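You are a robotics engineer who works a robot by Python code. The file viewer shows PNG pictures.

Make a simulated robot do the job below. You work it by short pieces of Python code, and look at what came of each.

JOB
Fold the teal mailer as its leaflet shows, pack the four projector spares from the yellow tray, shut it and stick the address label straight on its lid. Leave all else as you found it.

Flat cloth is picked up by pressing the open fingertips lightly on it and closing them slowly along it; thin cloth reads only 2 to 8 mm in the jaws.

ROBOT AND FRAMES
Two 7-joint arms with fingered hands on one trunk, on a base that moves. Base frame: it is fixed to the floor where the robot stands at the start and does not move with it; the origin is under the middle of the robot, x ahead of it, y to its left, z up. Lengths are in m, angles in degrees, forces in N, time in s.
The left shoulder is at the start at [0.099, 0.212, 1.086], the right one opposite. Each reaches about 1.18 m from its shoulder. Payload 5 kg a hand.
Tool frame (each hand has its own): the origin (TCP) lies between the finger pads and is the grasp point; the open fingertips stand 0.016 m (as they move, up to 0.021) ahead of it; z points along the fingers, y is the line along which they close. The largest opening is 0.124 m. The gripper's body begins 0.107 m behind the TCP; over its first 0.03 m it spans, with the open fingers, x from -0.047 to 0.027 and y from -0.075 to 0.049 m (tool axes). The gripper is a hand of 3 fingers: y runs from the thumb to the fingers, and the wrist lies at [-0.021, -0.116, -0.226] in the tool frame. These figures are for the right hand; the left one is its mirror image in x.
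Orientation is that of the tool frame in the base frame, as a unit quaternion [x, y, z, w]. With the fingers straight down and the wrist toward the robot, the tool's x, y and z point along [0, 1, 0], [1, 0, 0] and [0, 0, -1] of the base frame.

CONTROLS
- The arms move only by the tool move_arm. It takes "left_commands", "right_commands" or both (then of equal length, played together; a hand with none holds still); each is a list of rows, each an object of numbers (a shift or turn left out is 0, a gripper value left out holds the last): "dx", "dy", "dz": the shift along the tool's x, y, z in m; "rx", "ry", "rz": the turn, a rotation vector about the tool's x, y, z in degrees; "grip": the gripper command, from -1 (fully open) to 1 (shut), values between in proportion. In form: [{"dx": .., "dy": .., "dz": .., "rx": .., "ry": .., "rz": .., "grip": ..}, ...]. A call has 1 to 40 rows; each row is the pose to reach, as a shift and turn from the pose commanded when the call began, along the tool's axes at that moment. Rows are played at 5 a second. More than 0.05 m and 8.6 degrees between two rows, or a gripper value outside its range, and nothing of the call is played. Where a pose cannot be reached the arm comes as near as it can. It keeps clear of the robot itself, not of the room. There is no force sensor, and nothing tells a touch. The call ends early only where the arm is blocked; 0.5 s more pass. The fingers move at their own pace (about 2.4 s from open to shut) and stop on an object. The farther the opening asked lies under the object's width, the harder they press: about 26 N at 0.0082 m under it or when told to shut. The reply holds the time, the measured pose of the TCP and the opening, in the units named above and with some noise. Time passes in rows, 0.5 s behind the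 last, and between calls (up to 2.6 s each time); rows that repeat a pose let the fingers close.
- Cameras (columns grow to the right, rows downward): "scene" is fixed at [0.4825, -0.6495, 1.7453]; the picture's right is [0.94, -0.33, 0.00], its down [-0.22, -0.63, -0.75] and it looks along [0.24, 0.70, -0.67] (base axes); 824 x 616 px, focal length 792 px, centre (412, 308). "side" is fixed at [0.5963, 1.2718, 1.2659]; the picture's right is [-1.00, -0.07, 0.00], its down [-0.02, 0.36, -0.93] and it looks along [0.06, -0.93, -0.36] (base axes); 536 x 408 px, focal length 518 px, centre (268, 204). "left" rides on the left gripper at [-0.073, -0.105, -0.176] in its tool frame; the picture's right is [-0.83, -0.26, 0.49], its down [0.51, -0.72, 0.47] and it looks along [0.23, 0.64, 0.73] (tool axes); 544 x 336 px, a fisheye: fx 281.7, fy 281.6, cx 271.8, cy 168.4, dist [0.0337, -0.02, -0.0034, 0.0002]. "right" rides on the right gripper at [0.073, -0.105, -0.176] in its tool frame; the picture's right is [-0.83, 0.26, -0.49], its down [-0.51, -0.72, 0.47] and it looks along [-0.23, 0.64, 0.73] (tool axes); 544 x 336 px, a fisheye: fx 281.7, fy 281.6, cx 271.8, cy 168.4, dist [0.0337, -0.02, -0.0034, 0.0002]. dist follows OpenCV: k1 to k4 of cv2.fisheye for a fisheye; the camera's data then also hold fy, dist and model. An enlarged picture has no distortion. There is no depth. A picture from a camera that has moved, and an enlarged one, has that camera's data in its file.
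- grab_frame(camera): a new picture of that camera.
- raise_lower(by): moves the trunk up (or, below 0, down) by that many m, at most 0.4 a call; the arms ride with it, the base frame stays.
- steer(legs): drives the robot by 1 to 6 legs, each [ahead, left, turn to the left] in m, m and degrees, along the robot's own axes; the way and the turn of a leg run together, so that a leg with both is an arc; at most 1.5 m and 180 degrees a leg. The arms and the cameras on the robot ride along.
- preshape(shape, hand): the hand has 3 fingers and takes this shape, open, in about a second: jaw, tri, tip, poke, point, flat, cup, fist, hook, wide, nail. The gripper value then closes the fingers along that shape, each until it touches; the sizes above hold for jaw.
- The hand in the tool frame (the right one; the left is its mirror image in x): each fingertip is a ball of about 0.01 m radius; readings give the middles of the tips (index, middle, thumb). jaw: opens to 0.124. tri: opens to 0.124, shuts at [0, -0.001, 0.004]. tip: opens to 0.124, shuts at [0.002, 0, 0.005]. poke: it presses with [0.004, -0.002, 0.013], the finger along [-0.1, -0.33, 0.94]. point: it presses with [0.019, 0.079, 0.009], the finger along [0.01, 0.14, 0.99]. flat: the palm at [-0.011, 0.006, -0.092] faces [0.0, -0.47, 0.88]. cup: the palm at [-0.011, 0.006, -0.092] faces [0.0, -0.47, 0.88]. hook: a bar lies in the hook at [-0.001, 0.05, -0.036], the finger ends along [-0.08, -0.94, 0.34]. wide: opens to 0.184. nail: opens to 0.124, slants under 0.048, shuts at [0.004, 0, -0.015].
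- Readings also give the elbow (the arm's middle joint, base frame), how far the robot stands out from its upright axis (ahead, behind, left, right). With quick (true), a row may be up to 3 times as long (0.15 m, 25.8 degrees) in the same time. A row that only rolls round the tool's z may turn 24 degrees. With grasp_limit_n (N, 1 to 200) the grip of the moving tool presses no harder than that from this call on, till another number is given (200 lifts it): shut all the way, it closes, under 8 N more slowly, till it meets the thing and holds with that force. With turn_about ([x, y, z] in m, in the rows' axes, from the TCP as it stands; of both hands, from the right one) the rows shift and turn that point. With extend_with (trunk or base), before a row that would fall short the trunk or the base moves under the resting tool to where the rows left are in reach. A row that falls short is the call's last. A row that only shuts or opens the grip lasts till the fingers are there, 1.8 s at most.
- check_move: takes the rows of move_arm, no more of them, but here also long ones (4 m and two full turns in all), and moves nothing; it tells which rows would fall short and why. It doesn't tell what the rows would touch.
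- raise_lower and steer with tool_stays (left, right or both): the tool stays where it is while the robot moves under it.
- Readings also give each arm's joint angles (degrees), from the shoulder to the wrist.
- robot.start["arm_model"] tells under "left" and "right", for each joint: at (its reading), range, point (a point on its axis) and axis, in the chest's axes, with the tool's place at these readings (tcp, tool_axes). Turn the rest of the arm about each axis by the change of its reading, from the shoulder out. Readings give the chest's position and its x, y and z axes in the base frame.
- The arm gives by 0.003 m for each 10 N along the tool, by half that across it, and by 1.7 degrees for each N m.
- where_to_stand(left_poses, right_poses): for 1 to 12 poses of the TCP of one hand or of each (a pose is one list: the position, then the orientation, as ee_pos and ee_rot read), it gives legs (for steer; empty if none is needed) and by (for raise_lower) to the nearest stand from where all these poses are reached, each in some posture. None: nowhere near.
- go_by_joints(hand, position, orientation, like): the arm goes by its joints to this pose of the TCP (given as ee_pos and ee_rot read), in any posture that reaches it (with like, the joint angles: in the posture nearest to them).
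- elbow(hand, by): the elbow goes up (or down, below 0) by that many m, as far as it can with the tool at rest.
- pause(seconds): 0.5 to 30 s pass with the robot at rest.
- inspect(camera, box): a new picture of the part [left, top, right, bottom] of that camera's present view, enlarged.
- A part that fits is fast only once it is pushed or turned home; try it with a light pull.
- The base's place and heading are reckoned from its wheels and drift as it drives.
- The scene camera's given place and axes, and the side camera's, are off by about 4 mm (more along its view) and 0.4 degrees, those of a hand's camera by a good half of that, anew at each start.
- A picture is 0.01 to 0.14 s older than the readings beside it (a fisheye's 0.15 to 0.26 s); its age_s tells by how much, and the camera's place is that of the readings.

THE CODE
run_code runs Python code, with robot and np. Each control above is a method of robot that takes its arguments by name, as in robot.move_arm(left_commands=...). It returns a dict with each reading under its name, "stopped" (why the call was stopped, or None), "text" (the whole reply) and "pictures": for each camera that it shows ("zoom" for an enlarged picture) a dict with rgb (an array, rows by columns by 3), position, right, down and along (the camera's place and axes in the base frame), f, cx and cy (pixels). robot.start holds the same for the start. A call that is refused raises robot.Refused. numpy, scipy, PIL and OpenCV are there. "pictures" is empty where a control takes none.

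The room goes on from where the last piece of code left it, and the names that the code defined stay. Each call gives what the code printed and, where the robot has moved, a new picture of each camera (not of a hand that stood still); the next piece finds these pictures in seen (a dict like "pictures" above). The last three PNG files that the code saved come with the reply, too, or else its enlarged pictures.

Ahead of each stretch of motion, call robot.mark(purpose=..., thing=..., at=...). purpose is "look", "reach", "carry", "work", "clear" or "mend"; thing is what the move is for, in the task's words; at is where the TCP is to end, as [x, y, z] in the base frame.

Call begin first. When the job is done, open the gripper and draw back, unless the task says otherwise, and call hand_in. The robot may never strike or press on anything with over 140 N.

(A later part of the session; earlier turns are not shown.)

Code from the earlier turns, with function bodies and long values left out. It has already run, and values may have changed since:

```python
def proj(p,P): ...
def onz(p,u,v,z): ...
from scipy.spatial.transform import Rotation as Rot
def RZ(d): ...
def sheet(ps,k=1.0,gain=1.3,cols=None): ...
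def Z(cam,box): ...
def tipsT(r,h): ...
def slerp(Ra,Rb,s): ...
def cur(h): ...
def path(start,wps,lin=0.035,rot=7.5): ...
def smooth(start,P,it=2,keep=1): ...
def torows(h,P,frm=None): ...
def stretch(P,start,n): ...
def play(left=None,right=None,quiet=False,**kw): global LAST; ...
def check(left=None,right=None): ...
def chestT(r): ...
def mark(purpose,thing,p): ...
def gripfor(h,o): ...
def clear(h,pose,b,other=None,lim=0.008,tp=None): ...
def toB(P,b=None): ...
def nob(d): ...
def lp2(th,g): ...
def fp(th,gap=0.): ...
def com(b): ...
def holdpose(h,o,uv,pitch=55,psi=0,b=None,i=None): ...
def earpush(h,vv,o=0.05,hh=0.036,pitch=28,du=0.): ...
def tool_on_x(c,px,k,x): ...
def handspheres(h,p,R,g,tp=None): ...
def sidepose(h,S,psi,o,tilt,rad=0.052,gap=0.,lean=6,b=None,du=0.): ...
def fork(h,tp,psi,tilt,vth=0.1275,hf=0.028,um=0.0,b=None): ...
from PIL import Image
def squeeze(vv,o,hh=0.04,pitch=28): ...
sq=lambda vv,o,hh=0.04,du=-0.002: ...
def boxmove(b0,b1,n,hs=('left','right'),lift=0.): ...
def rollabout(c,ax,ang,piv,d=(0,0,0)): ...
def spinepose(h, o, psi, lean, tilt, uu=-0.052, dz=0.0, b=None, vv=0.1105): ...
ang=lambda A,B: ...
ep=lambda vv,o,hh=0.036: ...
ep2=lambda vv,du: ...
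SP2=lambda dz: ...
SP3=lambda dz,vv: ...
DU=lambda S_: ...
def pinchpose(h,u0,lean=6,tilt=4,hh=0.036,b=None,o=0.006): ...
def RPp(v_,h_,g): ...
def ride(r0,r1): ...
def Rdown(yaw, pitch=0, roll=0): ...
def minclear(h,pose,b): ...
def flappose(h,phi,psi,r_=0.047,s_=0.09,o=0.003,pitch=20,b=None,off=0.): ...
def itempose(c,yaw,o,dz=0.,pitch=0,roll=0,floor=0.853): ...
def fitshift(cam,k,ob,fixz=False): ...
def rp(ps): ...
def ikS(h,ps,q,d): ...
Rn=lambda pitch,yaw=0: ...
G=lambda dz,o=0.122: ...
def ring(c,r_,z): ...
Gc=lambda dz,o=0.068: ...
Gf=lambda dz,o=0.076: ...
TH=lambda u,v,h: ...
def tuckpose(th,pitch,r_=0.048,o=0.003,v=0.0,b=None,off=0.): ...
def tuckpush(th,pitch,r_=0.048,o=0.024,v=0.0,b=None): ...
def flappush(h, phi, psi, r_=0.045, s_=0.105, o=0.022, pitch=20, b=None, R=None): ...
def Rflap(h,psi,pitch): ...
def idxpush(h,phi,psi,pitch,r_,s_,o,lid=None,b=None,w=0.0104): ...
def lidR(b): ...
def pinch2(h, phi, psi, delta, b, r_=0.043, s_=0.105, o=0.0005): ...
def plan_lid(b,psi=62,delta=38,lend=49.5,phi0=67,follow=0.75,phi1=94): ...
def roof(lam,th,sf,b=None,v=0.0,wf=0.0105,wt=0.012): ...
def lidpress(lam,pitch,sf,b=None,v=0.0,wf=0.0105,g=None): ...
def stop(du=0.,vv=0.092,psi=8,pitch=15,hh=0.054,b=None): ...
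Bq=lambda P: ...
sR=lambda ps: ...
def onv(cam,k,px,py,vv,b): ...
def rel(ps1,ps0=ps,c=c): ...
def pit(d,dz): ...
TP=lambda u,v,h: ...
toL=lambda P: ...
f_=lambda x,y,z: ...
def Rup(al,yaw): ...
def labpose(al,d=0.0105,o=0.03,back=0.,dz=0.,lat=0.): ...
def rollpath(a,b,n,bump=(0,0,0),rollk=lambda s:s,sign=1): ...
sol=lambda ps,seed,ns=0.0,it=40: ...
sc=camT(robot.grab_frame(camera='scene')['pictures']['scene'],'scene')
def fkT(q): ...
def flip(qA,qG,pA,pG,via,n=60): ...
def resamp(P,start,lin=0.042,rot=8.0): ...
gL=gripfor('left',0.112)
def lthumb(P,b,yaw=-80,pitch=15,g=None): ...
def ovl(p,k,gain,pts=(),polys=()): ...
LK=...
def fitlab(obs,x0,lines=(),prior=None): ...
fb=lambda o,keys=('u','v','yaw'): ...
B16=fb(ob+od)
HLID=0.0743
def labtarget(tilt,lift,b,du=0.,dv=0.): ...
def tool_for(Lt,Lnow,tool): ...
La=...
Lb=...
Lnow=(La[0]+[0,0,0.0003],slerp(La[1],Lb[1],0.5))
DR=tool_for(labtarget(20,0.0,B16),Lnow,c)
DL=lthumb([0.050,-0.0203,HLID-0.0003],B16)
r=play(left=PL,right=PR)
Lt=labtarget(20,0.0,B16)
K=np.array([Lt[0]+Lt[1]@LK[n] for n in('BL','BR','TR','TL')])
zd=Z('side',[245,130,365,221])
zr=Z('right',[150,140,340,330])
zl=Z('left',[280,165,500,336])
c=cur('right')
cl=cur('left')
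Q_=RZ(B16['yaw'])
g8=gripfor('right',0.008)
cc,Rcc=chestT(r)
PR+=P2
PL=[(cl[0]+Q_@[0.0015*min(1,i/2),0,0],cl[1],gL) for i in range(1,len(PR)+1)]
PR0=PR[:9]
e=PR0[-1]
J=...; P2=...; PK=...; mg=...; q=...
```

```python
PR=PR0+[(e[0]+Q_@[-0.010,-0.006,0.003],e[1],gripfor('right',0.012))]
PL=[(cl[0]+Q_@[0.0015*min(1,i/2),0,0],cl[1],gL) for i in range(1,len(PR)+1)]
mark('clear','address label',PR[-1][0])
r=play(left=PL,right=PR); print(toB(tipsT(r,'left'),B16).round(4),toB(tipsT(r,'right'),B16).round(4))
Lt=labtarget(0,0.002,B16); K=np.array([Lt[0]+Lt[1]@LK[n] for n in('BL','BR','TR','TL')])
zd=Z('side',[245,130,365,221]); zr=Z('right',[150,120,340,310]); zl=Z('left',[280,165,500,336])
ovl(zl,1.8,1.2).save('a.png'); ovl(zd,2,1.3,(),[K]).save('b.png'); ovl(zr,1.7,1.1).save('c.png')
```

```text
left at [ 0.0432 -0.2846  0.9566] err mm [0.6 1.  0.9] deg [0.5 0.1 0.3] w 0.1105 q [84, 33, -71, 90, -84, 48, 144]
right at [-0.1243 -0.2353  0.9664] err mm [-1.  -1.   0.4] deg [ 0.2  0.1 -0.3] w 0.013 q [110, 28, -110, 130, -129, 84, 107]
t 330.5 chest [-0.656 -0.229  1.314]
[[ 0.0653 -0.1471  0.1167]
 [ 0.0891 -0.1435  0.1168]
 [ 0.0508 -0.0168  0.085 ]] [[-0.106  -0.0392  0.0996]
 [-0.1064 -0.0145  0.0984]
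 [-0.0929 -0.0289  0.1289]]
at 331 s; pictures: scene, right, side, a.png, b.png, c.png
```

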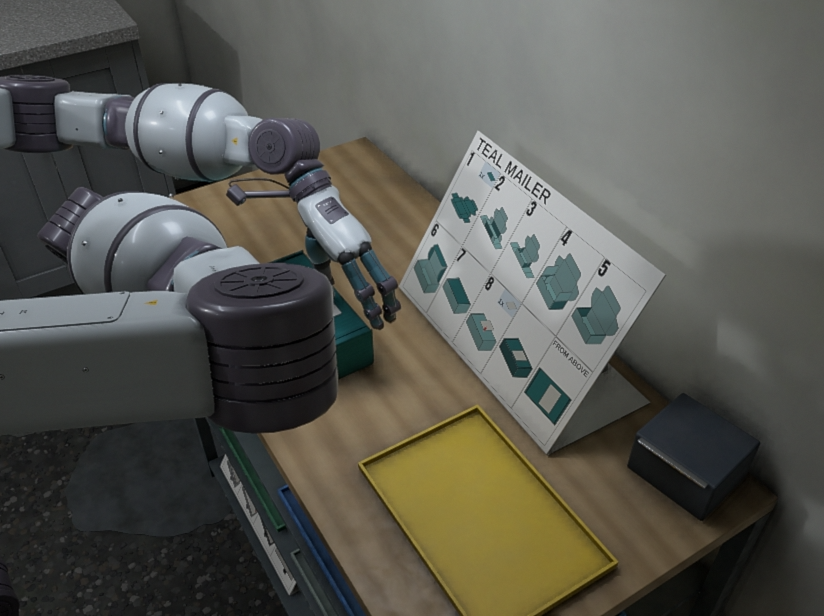

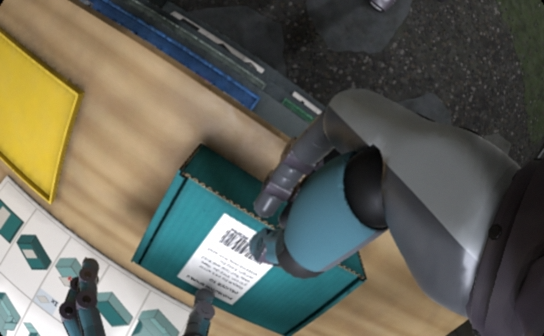

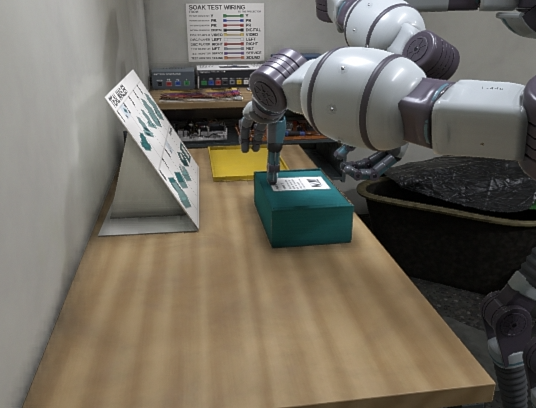

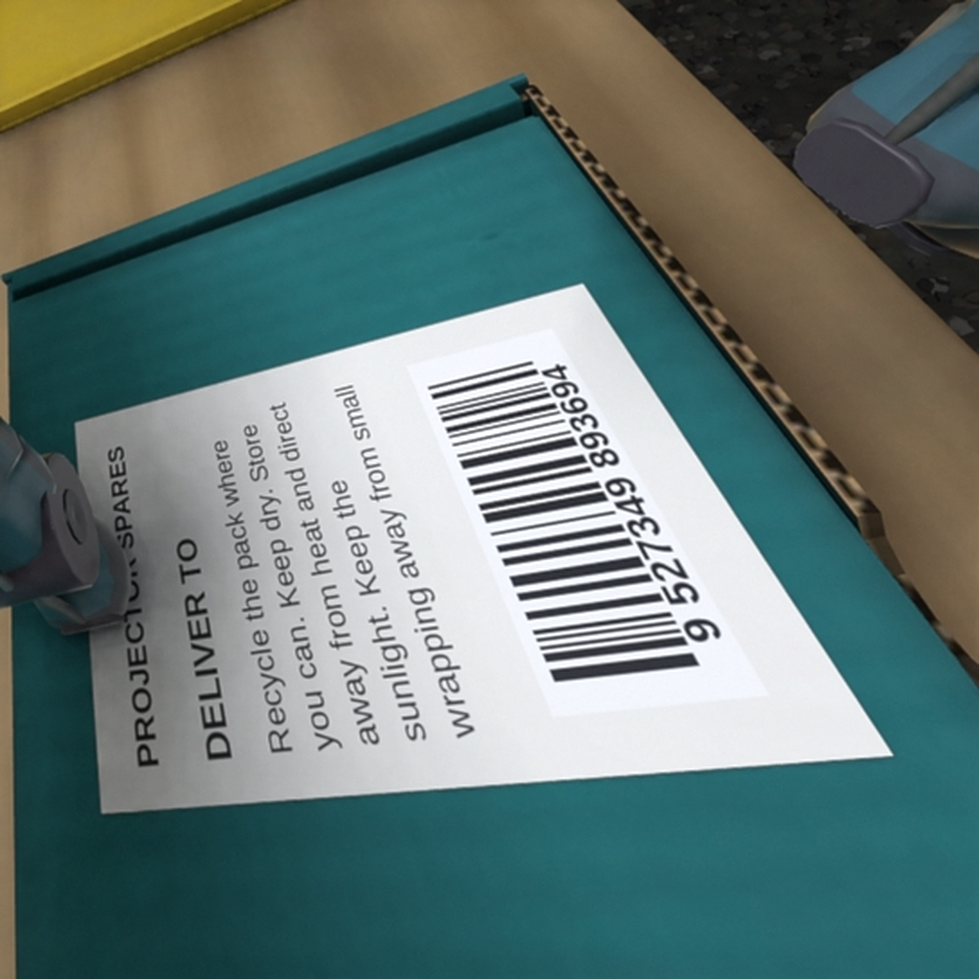

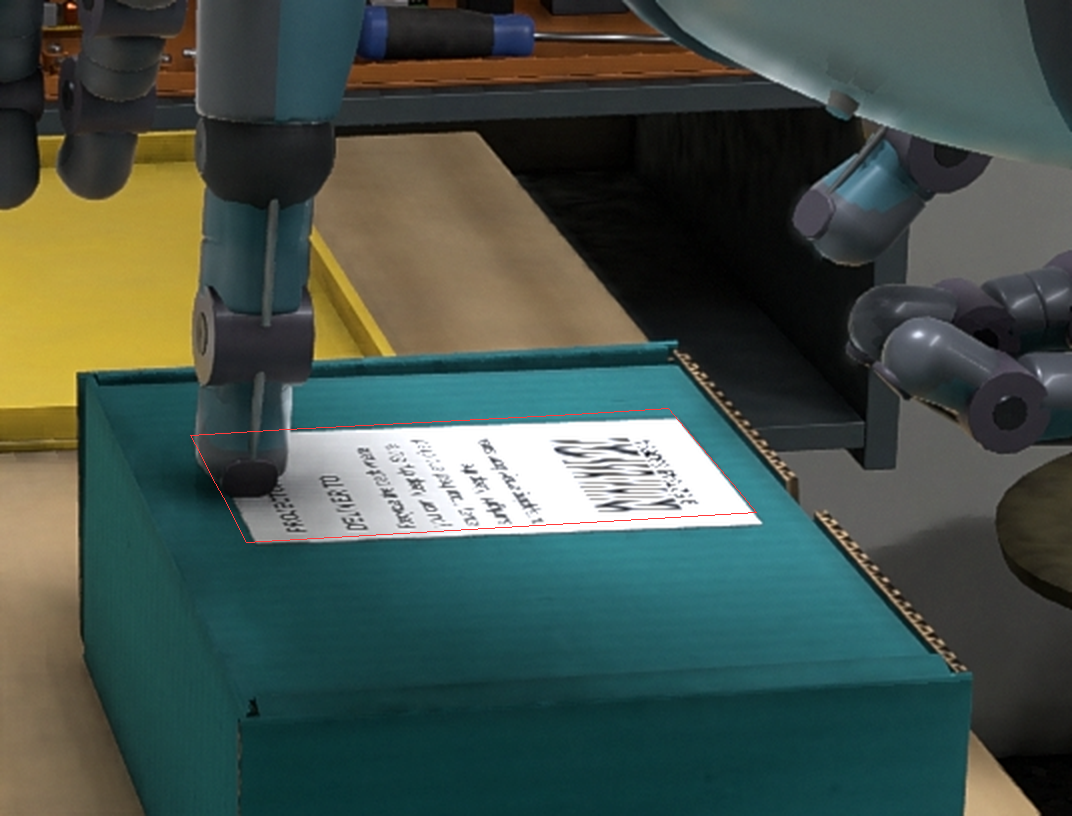

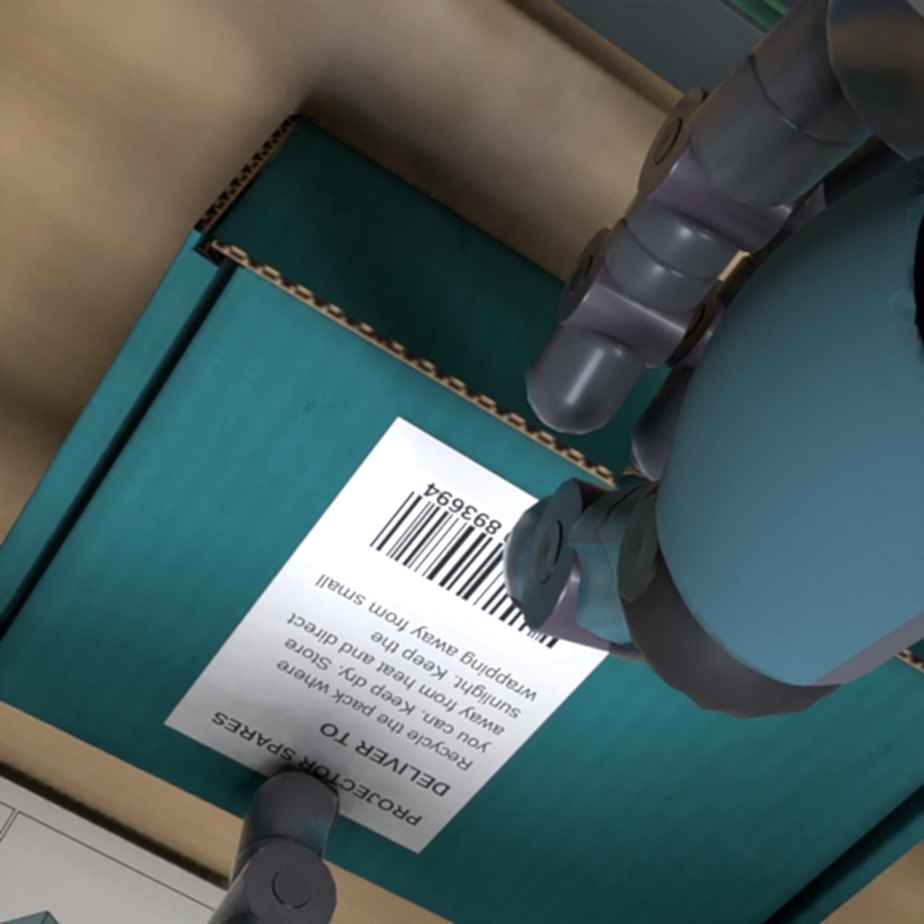

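```python
Lc=fitlab([(zl,1.8,'TR',(75,422)),(zl,1.8,'TL',(101,813)),(zl,1.8,'BL',(893,755)),(zl,1.8,'BR',(583,284))],list(Lt[0])+[0.8,0,0])
Ld=fitlab([(zr,1.7,'TR',(164,722)),(zr,1.7,'TL',(420,853)),(zr,1.7,'BR',(398,416))],list(Lt[0])+[0.8,0,0],[(zr,1.7,'BL','TL',(608,655)),(zr,1.7,'BL','BR',(535,499))])
print([toB(onz(zd,(x+.5)/2,(y+.5)/2,z),B16).round(4) for x,y,z in((253,541,0.9275),(762,524,0.9255),(677,419,0.9255))],toB(Lc[0],B16).round(4),toB(Ld[0],B16).round(4))
c=cur('right'); cl=cur('left')
PK=(np.array([-0.115,-0.45,0.985]),RZ(25)@Rot.from_euler('x',15,degrees=True).as_matrix()@Rup(20,0),gripfor('right',0.06))
PR=smooth(c,path(c,[(c[0]+[-0.006,-0.03,0.01],slerp(c[1],PK[1],0.13),gripfor('right',0.02),0.017),PK+(0.027,)]),it=1)
th=lambda u,h,v=-0.021:lthumb([u,v,h],B16)
PL=[th(0.050,0.081),th(0.038,0.088),th(0.016,0.089),th(0.002,0.083),th(0.0,0.076),th(0.0,0.071),th(0.0,0.0675),th(0.0,0.0675),th(0.0,0.0675),th(0.0,0.0675)]
PR=stretch(PR,c,len(PL)) if len(PR)<len(PL) else PR; print(len(PR),len(PL))
print([(i,x) for i,x in enumerate([clear('right',a,B16,other=b_,lim=0.02) for a,b_ in zip(PR,PL)]) if x])
check(left=PL,right=PR)
```

```text
centre [-0.024  -0.2215  0.9268] yaw,pitch,roll [ 0.3 -0.9 -0.5] res [-0.3  0.3  0.1 -0.2 -0.  -0.   0.2 -0. ]
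centre [-0.0247 -0.2225  0.9277] yaw,pitch,roll [0.6 0.  0.5] res [ 0.2  0.1 -0.2 -0.1 -0.1  0.   0.1 -0.2]
[array([0.0552, 0.0166, 0.076 ]), array([-0.0589,  0.0194,  0.074 ]), array([-0.0598, -0.0568,  0.074 ])] [-0.0032 -0.0174  0.0753] [-0.0039 -0.0183  0.0762]
10 10
[]
check 10 every row is in reach
left fingertips at the last pose, as now bent (base frame): [[0.656, 0.152, 0.962], [0.678, 0.161, 0.962], [0.611, 0.274, 0.929]]
right fingertips at the last pose, as now bent (base frame): [[0.573, 0.03, 0.968], [0.557, 0.048, 0.974], [0.58, 0.036, 1.0]]
at 331 s; pictures: scene, side
```

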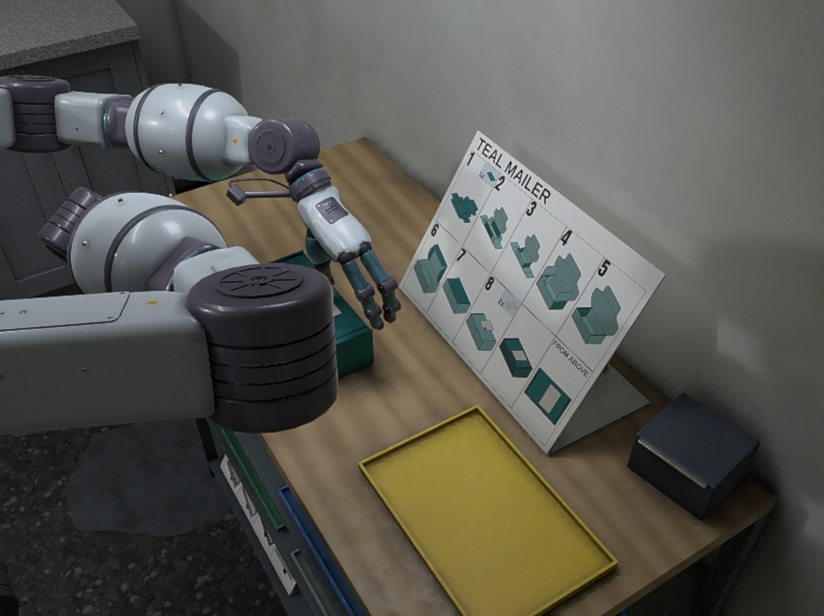

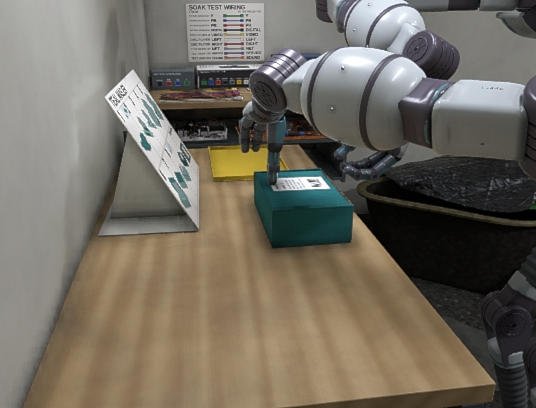

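```python
mark('work','address label',PL[-1][0])
r=play(left=PL,right=PR); print(toB(tipsT(r,'left'),B16).round(4))
cs=Z('scene',[210,240,385,405]); zd=Z('side',[245,130,365,221])
ovl(cs,1.5,1.3,(),[K]).save('a.png'); ovl(zd,2,1.3,(),[K]).save('b.png')
```

```text
left at [-0.0072 -0.289   0.9543] err mm [ 1.7 -1.9  5.1] deg [ 0.9  0.1 -0.1] w 0.108 q [84, 36, -73, 99, -89, 46, 151]
right at [-0.1173 -0.4499  0.9864] err mm [-2.3  0.1  1.4] deg [ 0.3 -0.1  0. ] w 0.0575 q [118, 76, -119, 135, -118, 39, 47]
t 333.0 chest [-0.657 -0.229  1.311]
[[ 0.0143 -0.1508  0.114 ]
 [ 0.0382 -0.1474  0.1141]
 [ 0.0026 -0.0208  0.0838]]
at 333 s; pictures: scene, right, left, side, a.png, b.png
```

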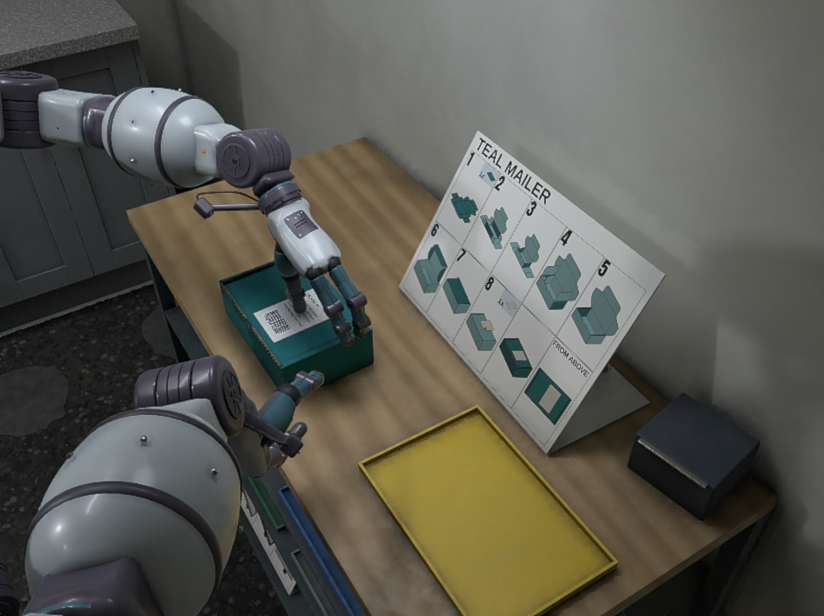

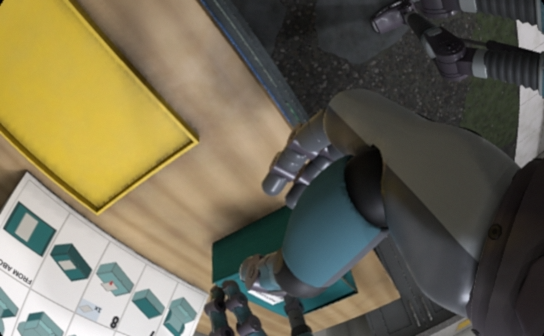

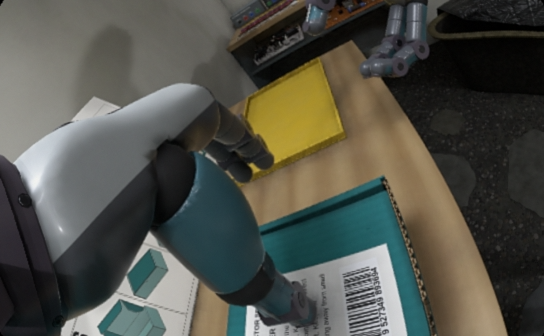

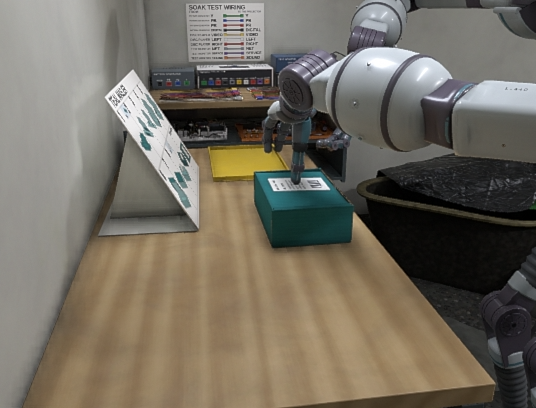

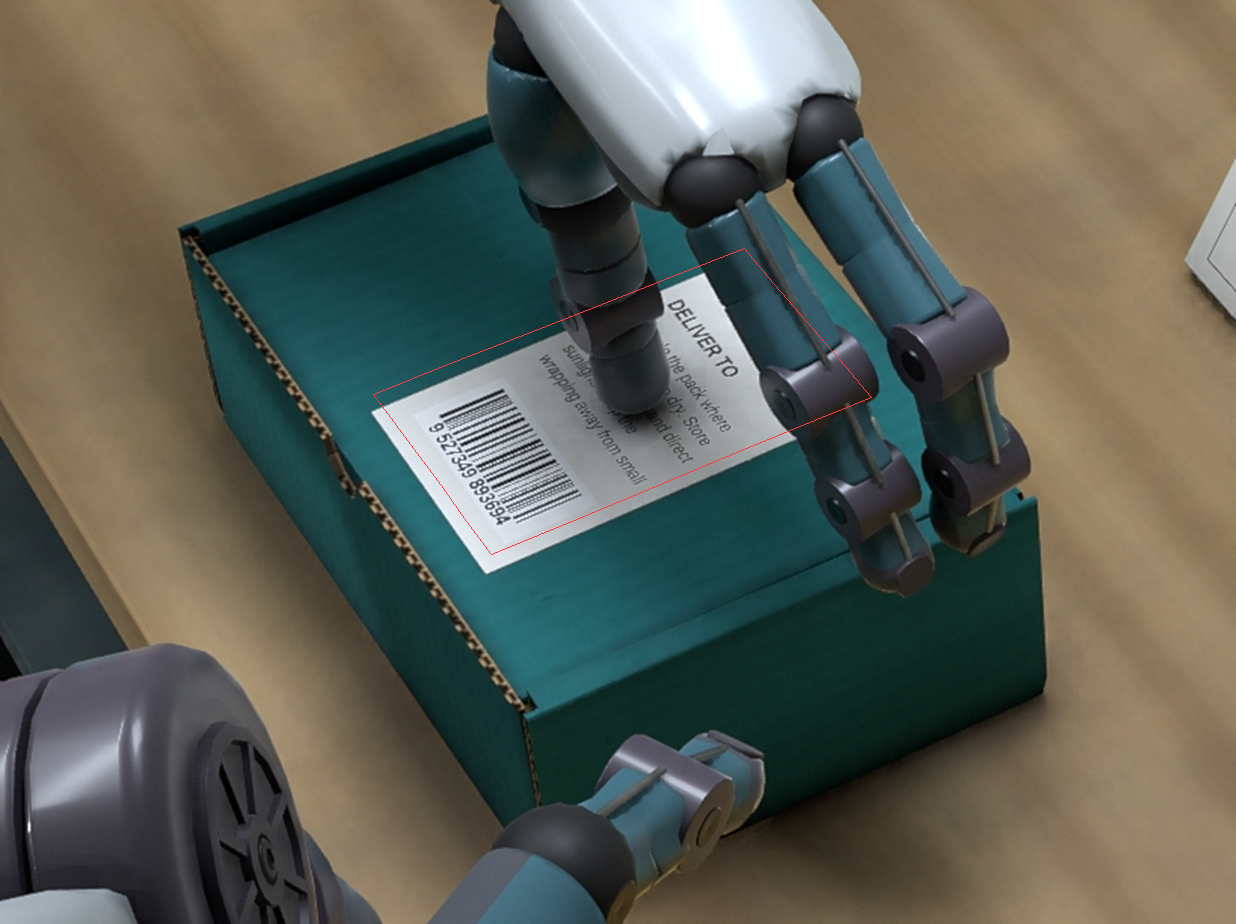

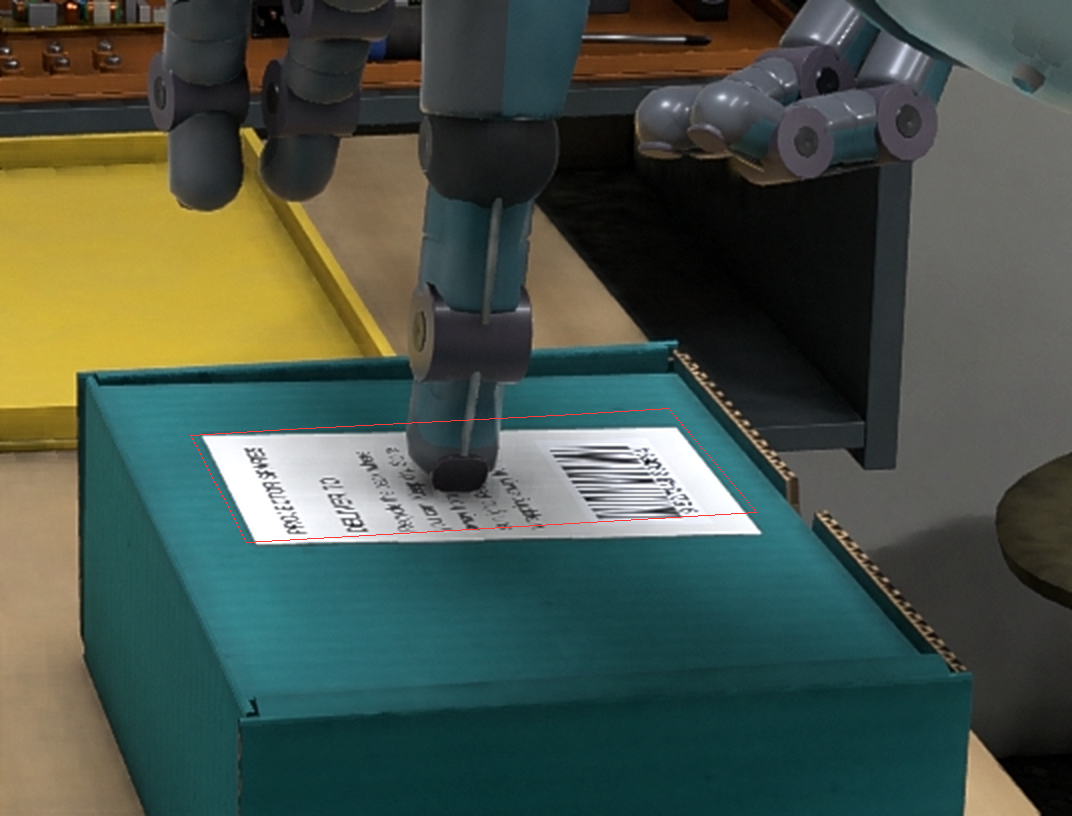

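```python
PL=[th(0.0,0.074),th(-0.004,0.083),th(-0.022,0.088),th(-0.04,0.083),th(-0.045,0.075),th(-0.045,0.069),th(-0.045,0.0655),th(-0.045,0.0655),th(-0.045,0.0655),th(-0.045,0.0695),th(-0.042,0.0708,-0.022),th(-0.038,0.0708,-0.023)]
mark('work','address label',PL[-1][0])
r=play(left=PL); print(toB(tipsT(r,'left'),B16).round(4))
cs1=Z('scene',[210,240,385,405]); zd1=Z('side',[245,130,365,221])
ovl(cs1,1.5,1.3,(),[K]).save('a.png'); ovl(zd1,2,1.3,(),[K]).save('b.png')
```

```text
left at [-0.0471 -0.2912  0.9542] err mm [-0.2 -1.5  1.7] deg [0.3 0.3 0. ] w 0.1095 q [83, 39, -74, 105, -93, 44, 156]
right at [-0.1147 -0.4492  0.987 ] err mm [0.3 0.8 2. ] deg [ 0.2  0.  -0. ] w 0.0576 q [118, 76, -119, 135, -118, 39, 48]
t 335.9 chest [-0.656 -0.229  1.313]
[[-0.0254 -0.1523  0.1145]
 [-0.0016 -0.1489  0.1145]
 [-0.0397 -0.0241  0.0833]]
at 336 s; pictures: scene, left, side, a.png, b.png
```

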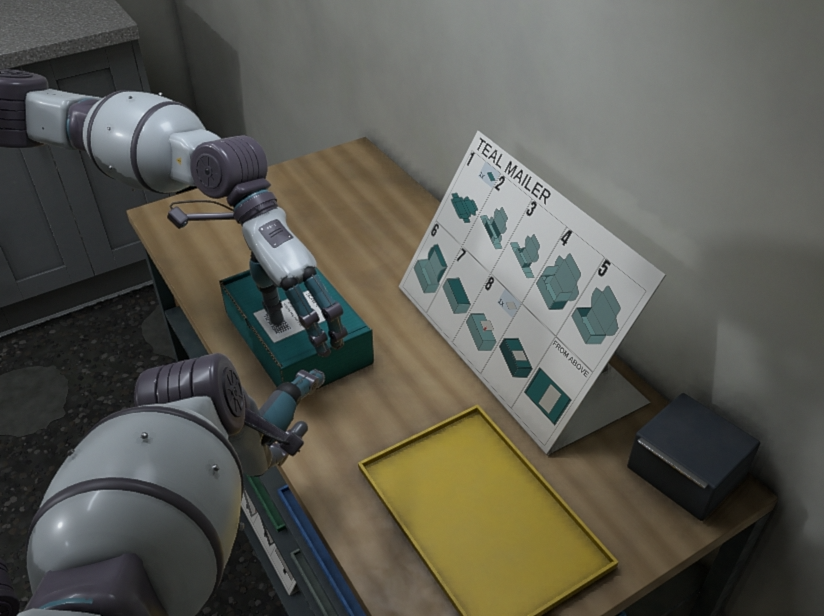

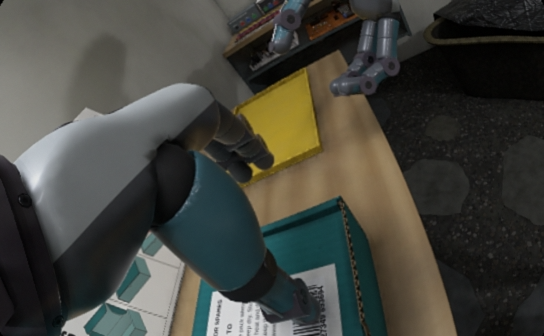

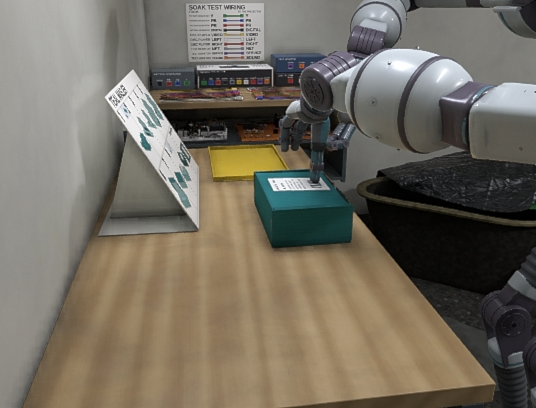

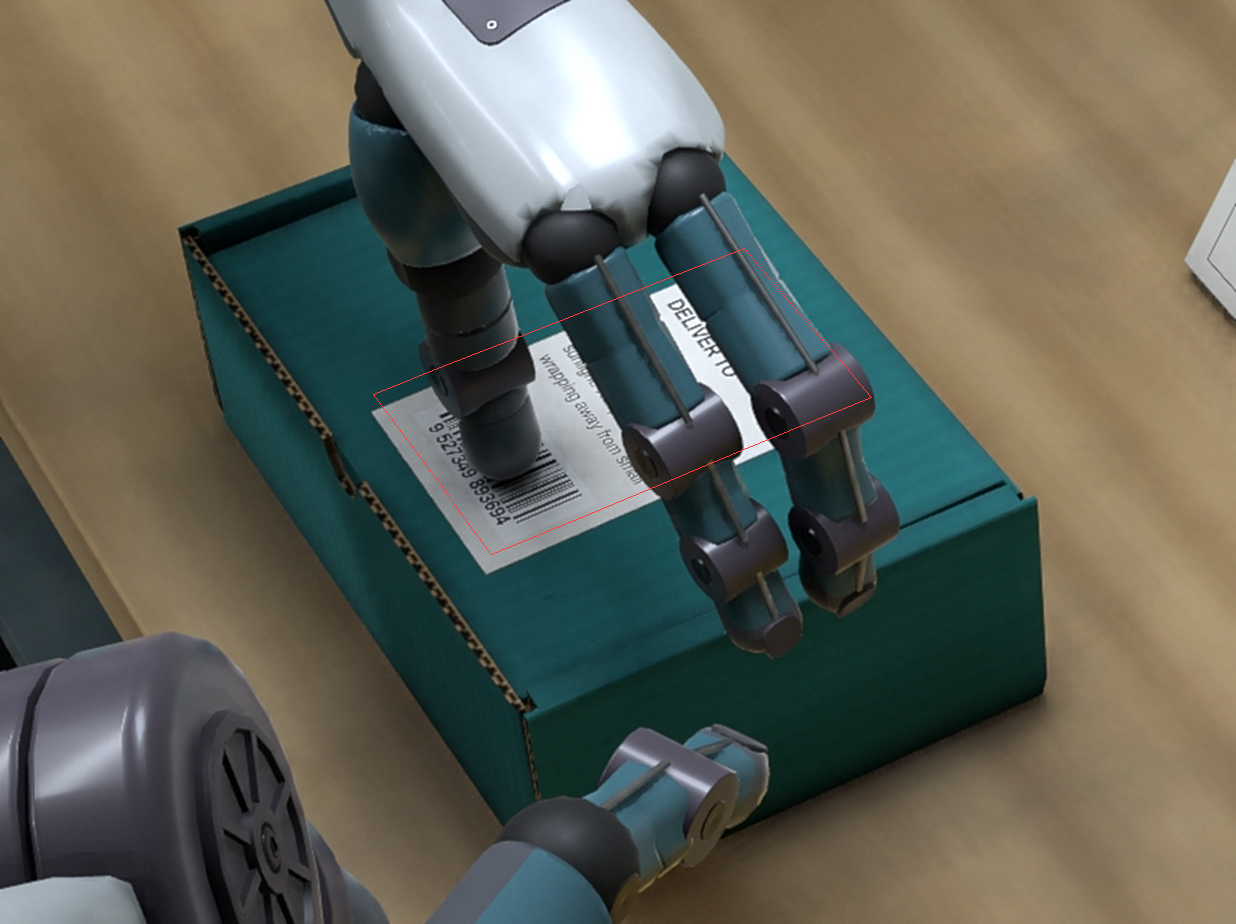

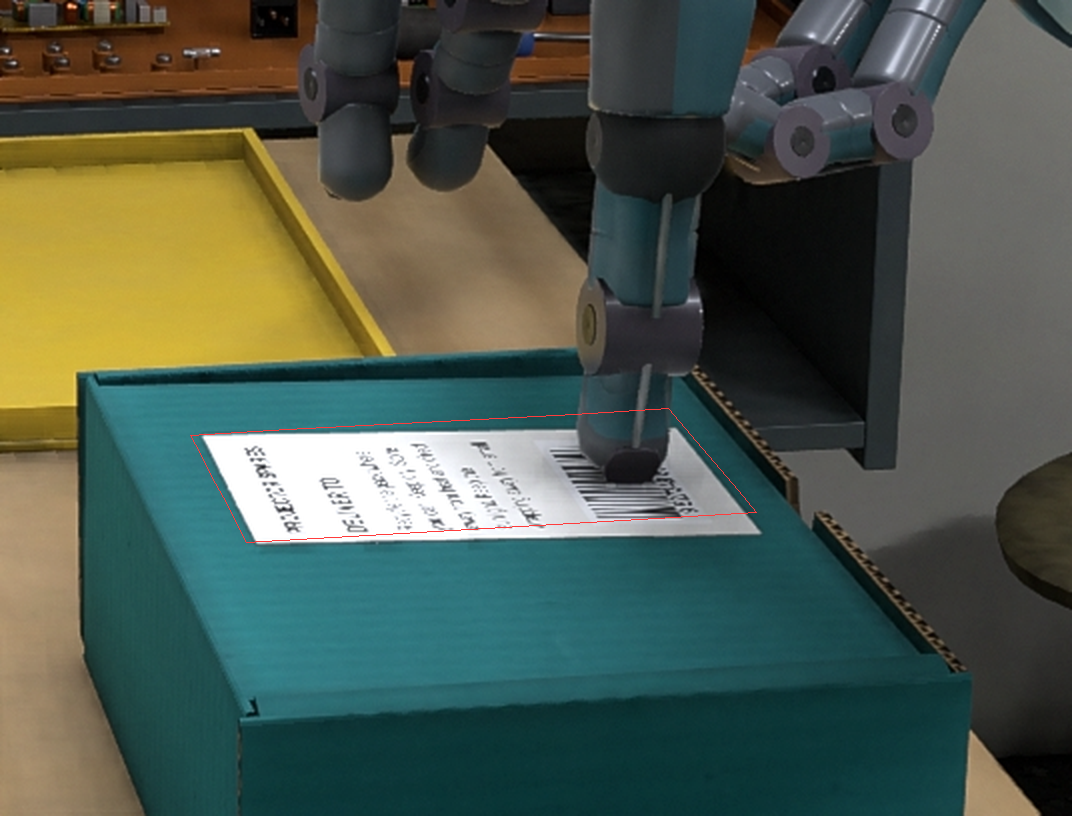

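```python
cl=cur('left'); HE=lthumb([-0.03,0.23,0.175],B16)
PL=[(cl[0]+[0,0,0.007],cl[1],gL)]; PL+=smooth(PL[0],path(PL[0],[(cl[0]+[0,0.012,0.035],cl[1],gL,0.015),(cl[0]+[0.003,0.10,0.085],cl[1],gL,0.035),HE+(0.035,)]),it=1)
print(robot.check_move(left_commands=torows('left',PL))['text'].split('\n')[0])
mark('clear','address label',HE[0])
r=play(left=PL)
cs=Z('scene',[210,240,385,405]); zd=Z('side',[240,160,365,255]); zl=Z('left',[290,100,480,300])
ovl(cs,1.5,1.4).save('a.png'); ovl(zd,2,1.4).save('b.png'); ovl(zl,1.8,1.2).save('c.png')
```

```text
every row is in reach
left at [-0.0427 -0.0354  1.057 ] err mm [-0.2  1.1  0.3] deg [-0.3 -0.1 -0. ] w 0.1132 q [81, 62, -61, 106, -66, 57, 132]
right at [-0.115  -0.4487  0.987 ] err mm [0.  1.3 2. ] deg [ 0.2 -0.   0.1] w 0.0576 q [118, 76, -119, 135, -118, 39, 48]
t 338.8 chest [-0.656 -0.229  1.314]
at 339 s; pictures: scene, left, side, a.png, b.png, c.png
```

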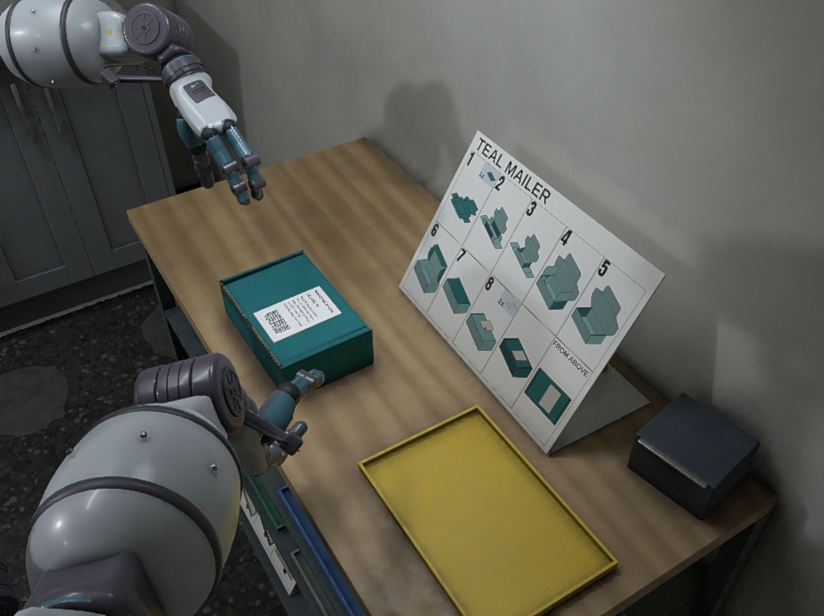

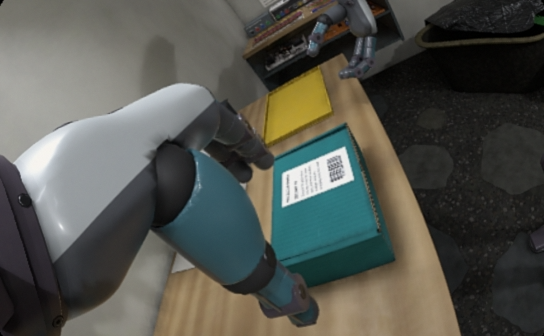

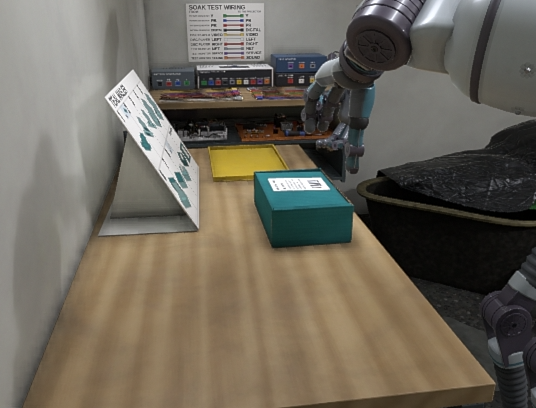

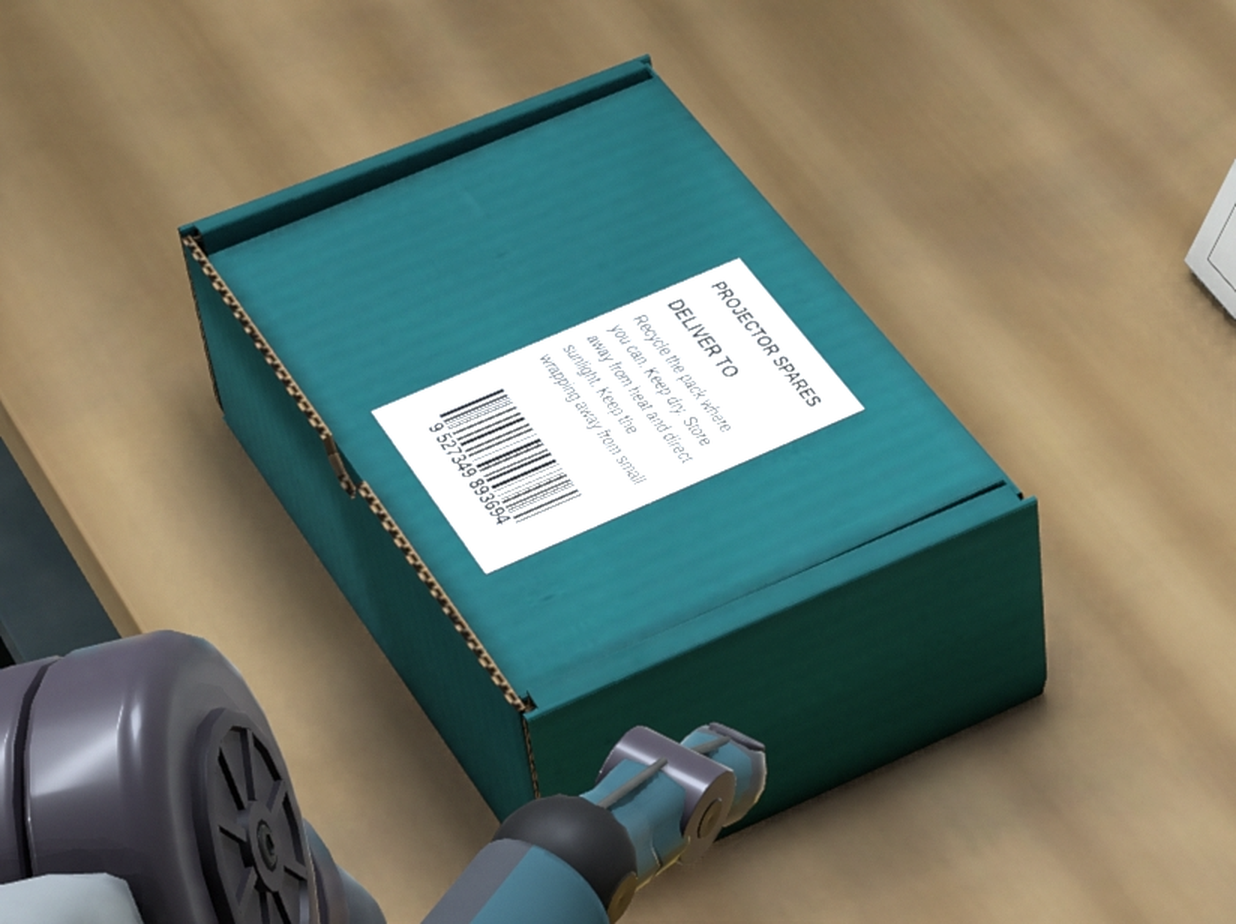

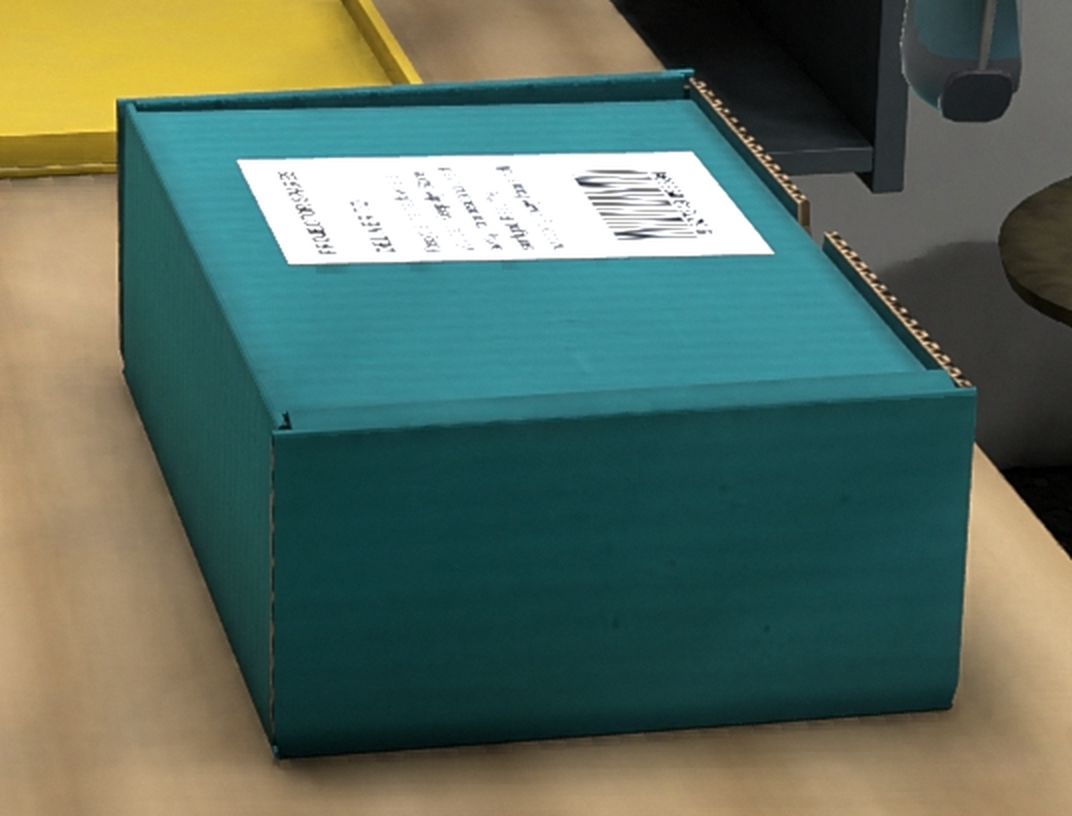

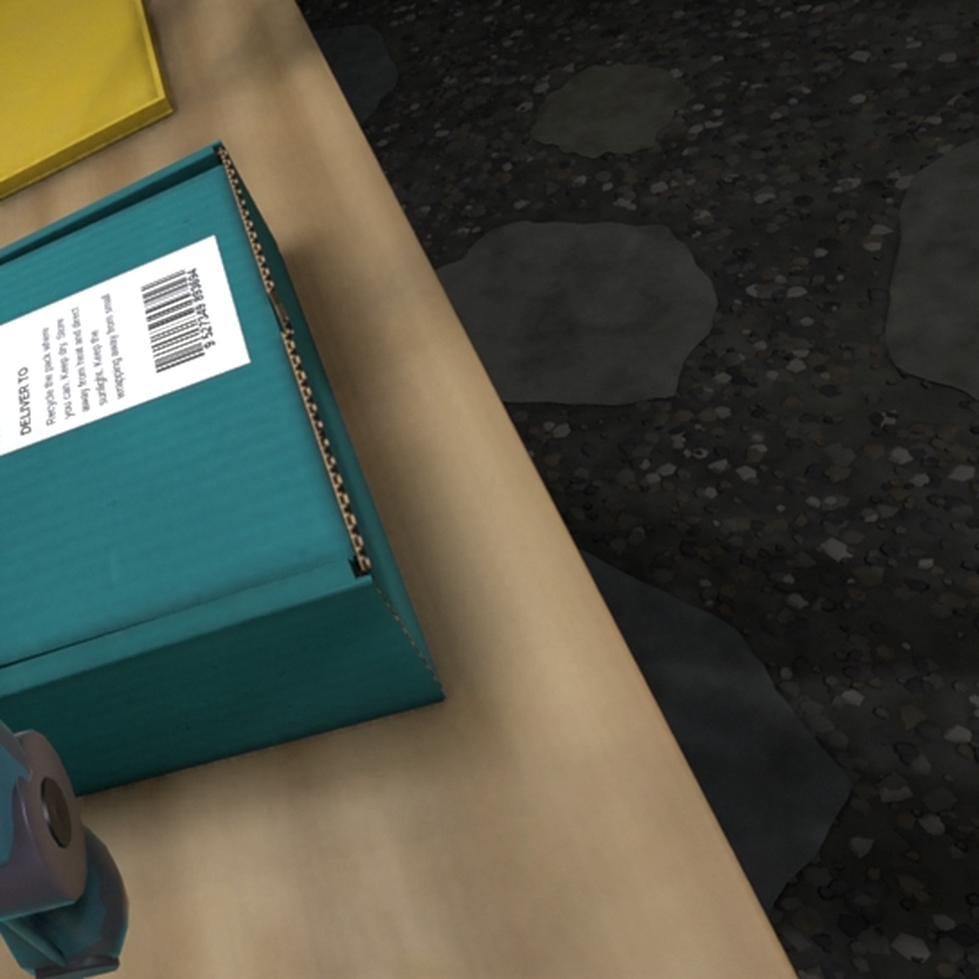

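```python
Lf=fitlab([(cs,1.5,'TL',(739,258)),(cs,1.5,'TR',(865,408)),(cs,1.5,'BR',(486,574)),(cs,1.5,'BL',(371,411)),(zd,2,'TR',(237,160)),(zd,2,'TL',(289,264)),(zd,2,'BL',(775,254)),(zd,2,'BR',(693,152))],list(Lt[0])+[0.8,0,0])
print('centre in box',toB(Lf[0],B16).round(4),'box yaw',round(B16['yaw'],2))
s0=robot.start['pictures']; a=robot.grab_frame(camera='scene')['pictures']['scene']; b=robot.grab_frame(camera='side')['pictures']['side']
sheet([s0['scene'],a],1.0,1.2).save('a.png'); sheet([s0['side'],b],1.3,1.2).save('b.png')
Image.fromarray(((s0['scene']['rgb'].astype(float)+a['rgb'])/2*1.2).clip(0,255).astype(np.uint8)).resize((1236,924)).save('c.png')
```

```text
centre [-0.0239 -0.2258  0.9246] yaw,pitch,roll [ 0.4 -2.  -0.1] res [ 0.3 -0.2  0.1 -0.2 -0.3  0.  -0.2  0.4 -0.3  0.2 -0.3  0.1  0.3 -0.2
  0.2 -0. ]
centre in box [-0.0031 -0.0217  0.0731] box yaw 0.83
at 339 s; pictures: a.png, b.png, c.png
```

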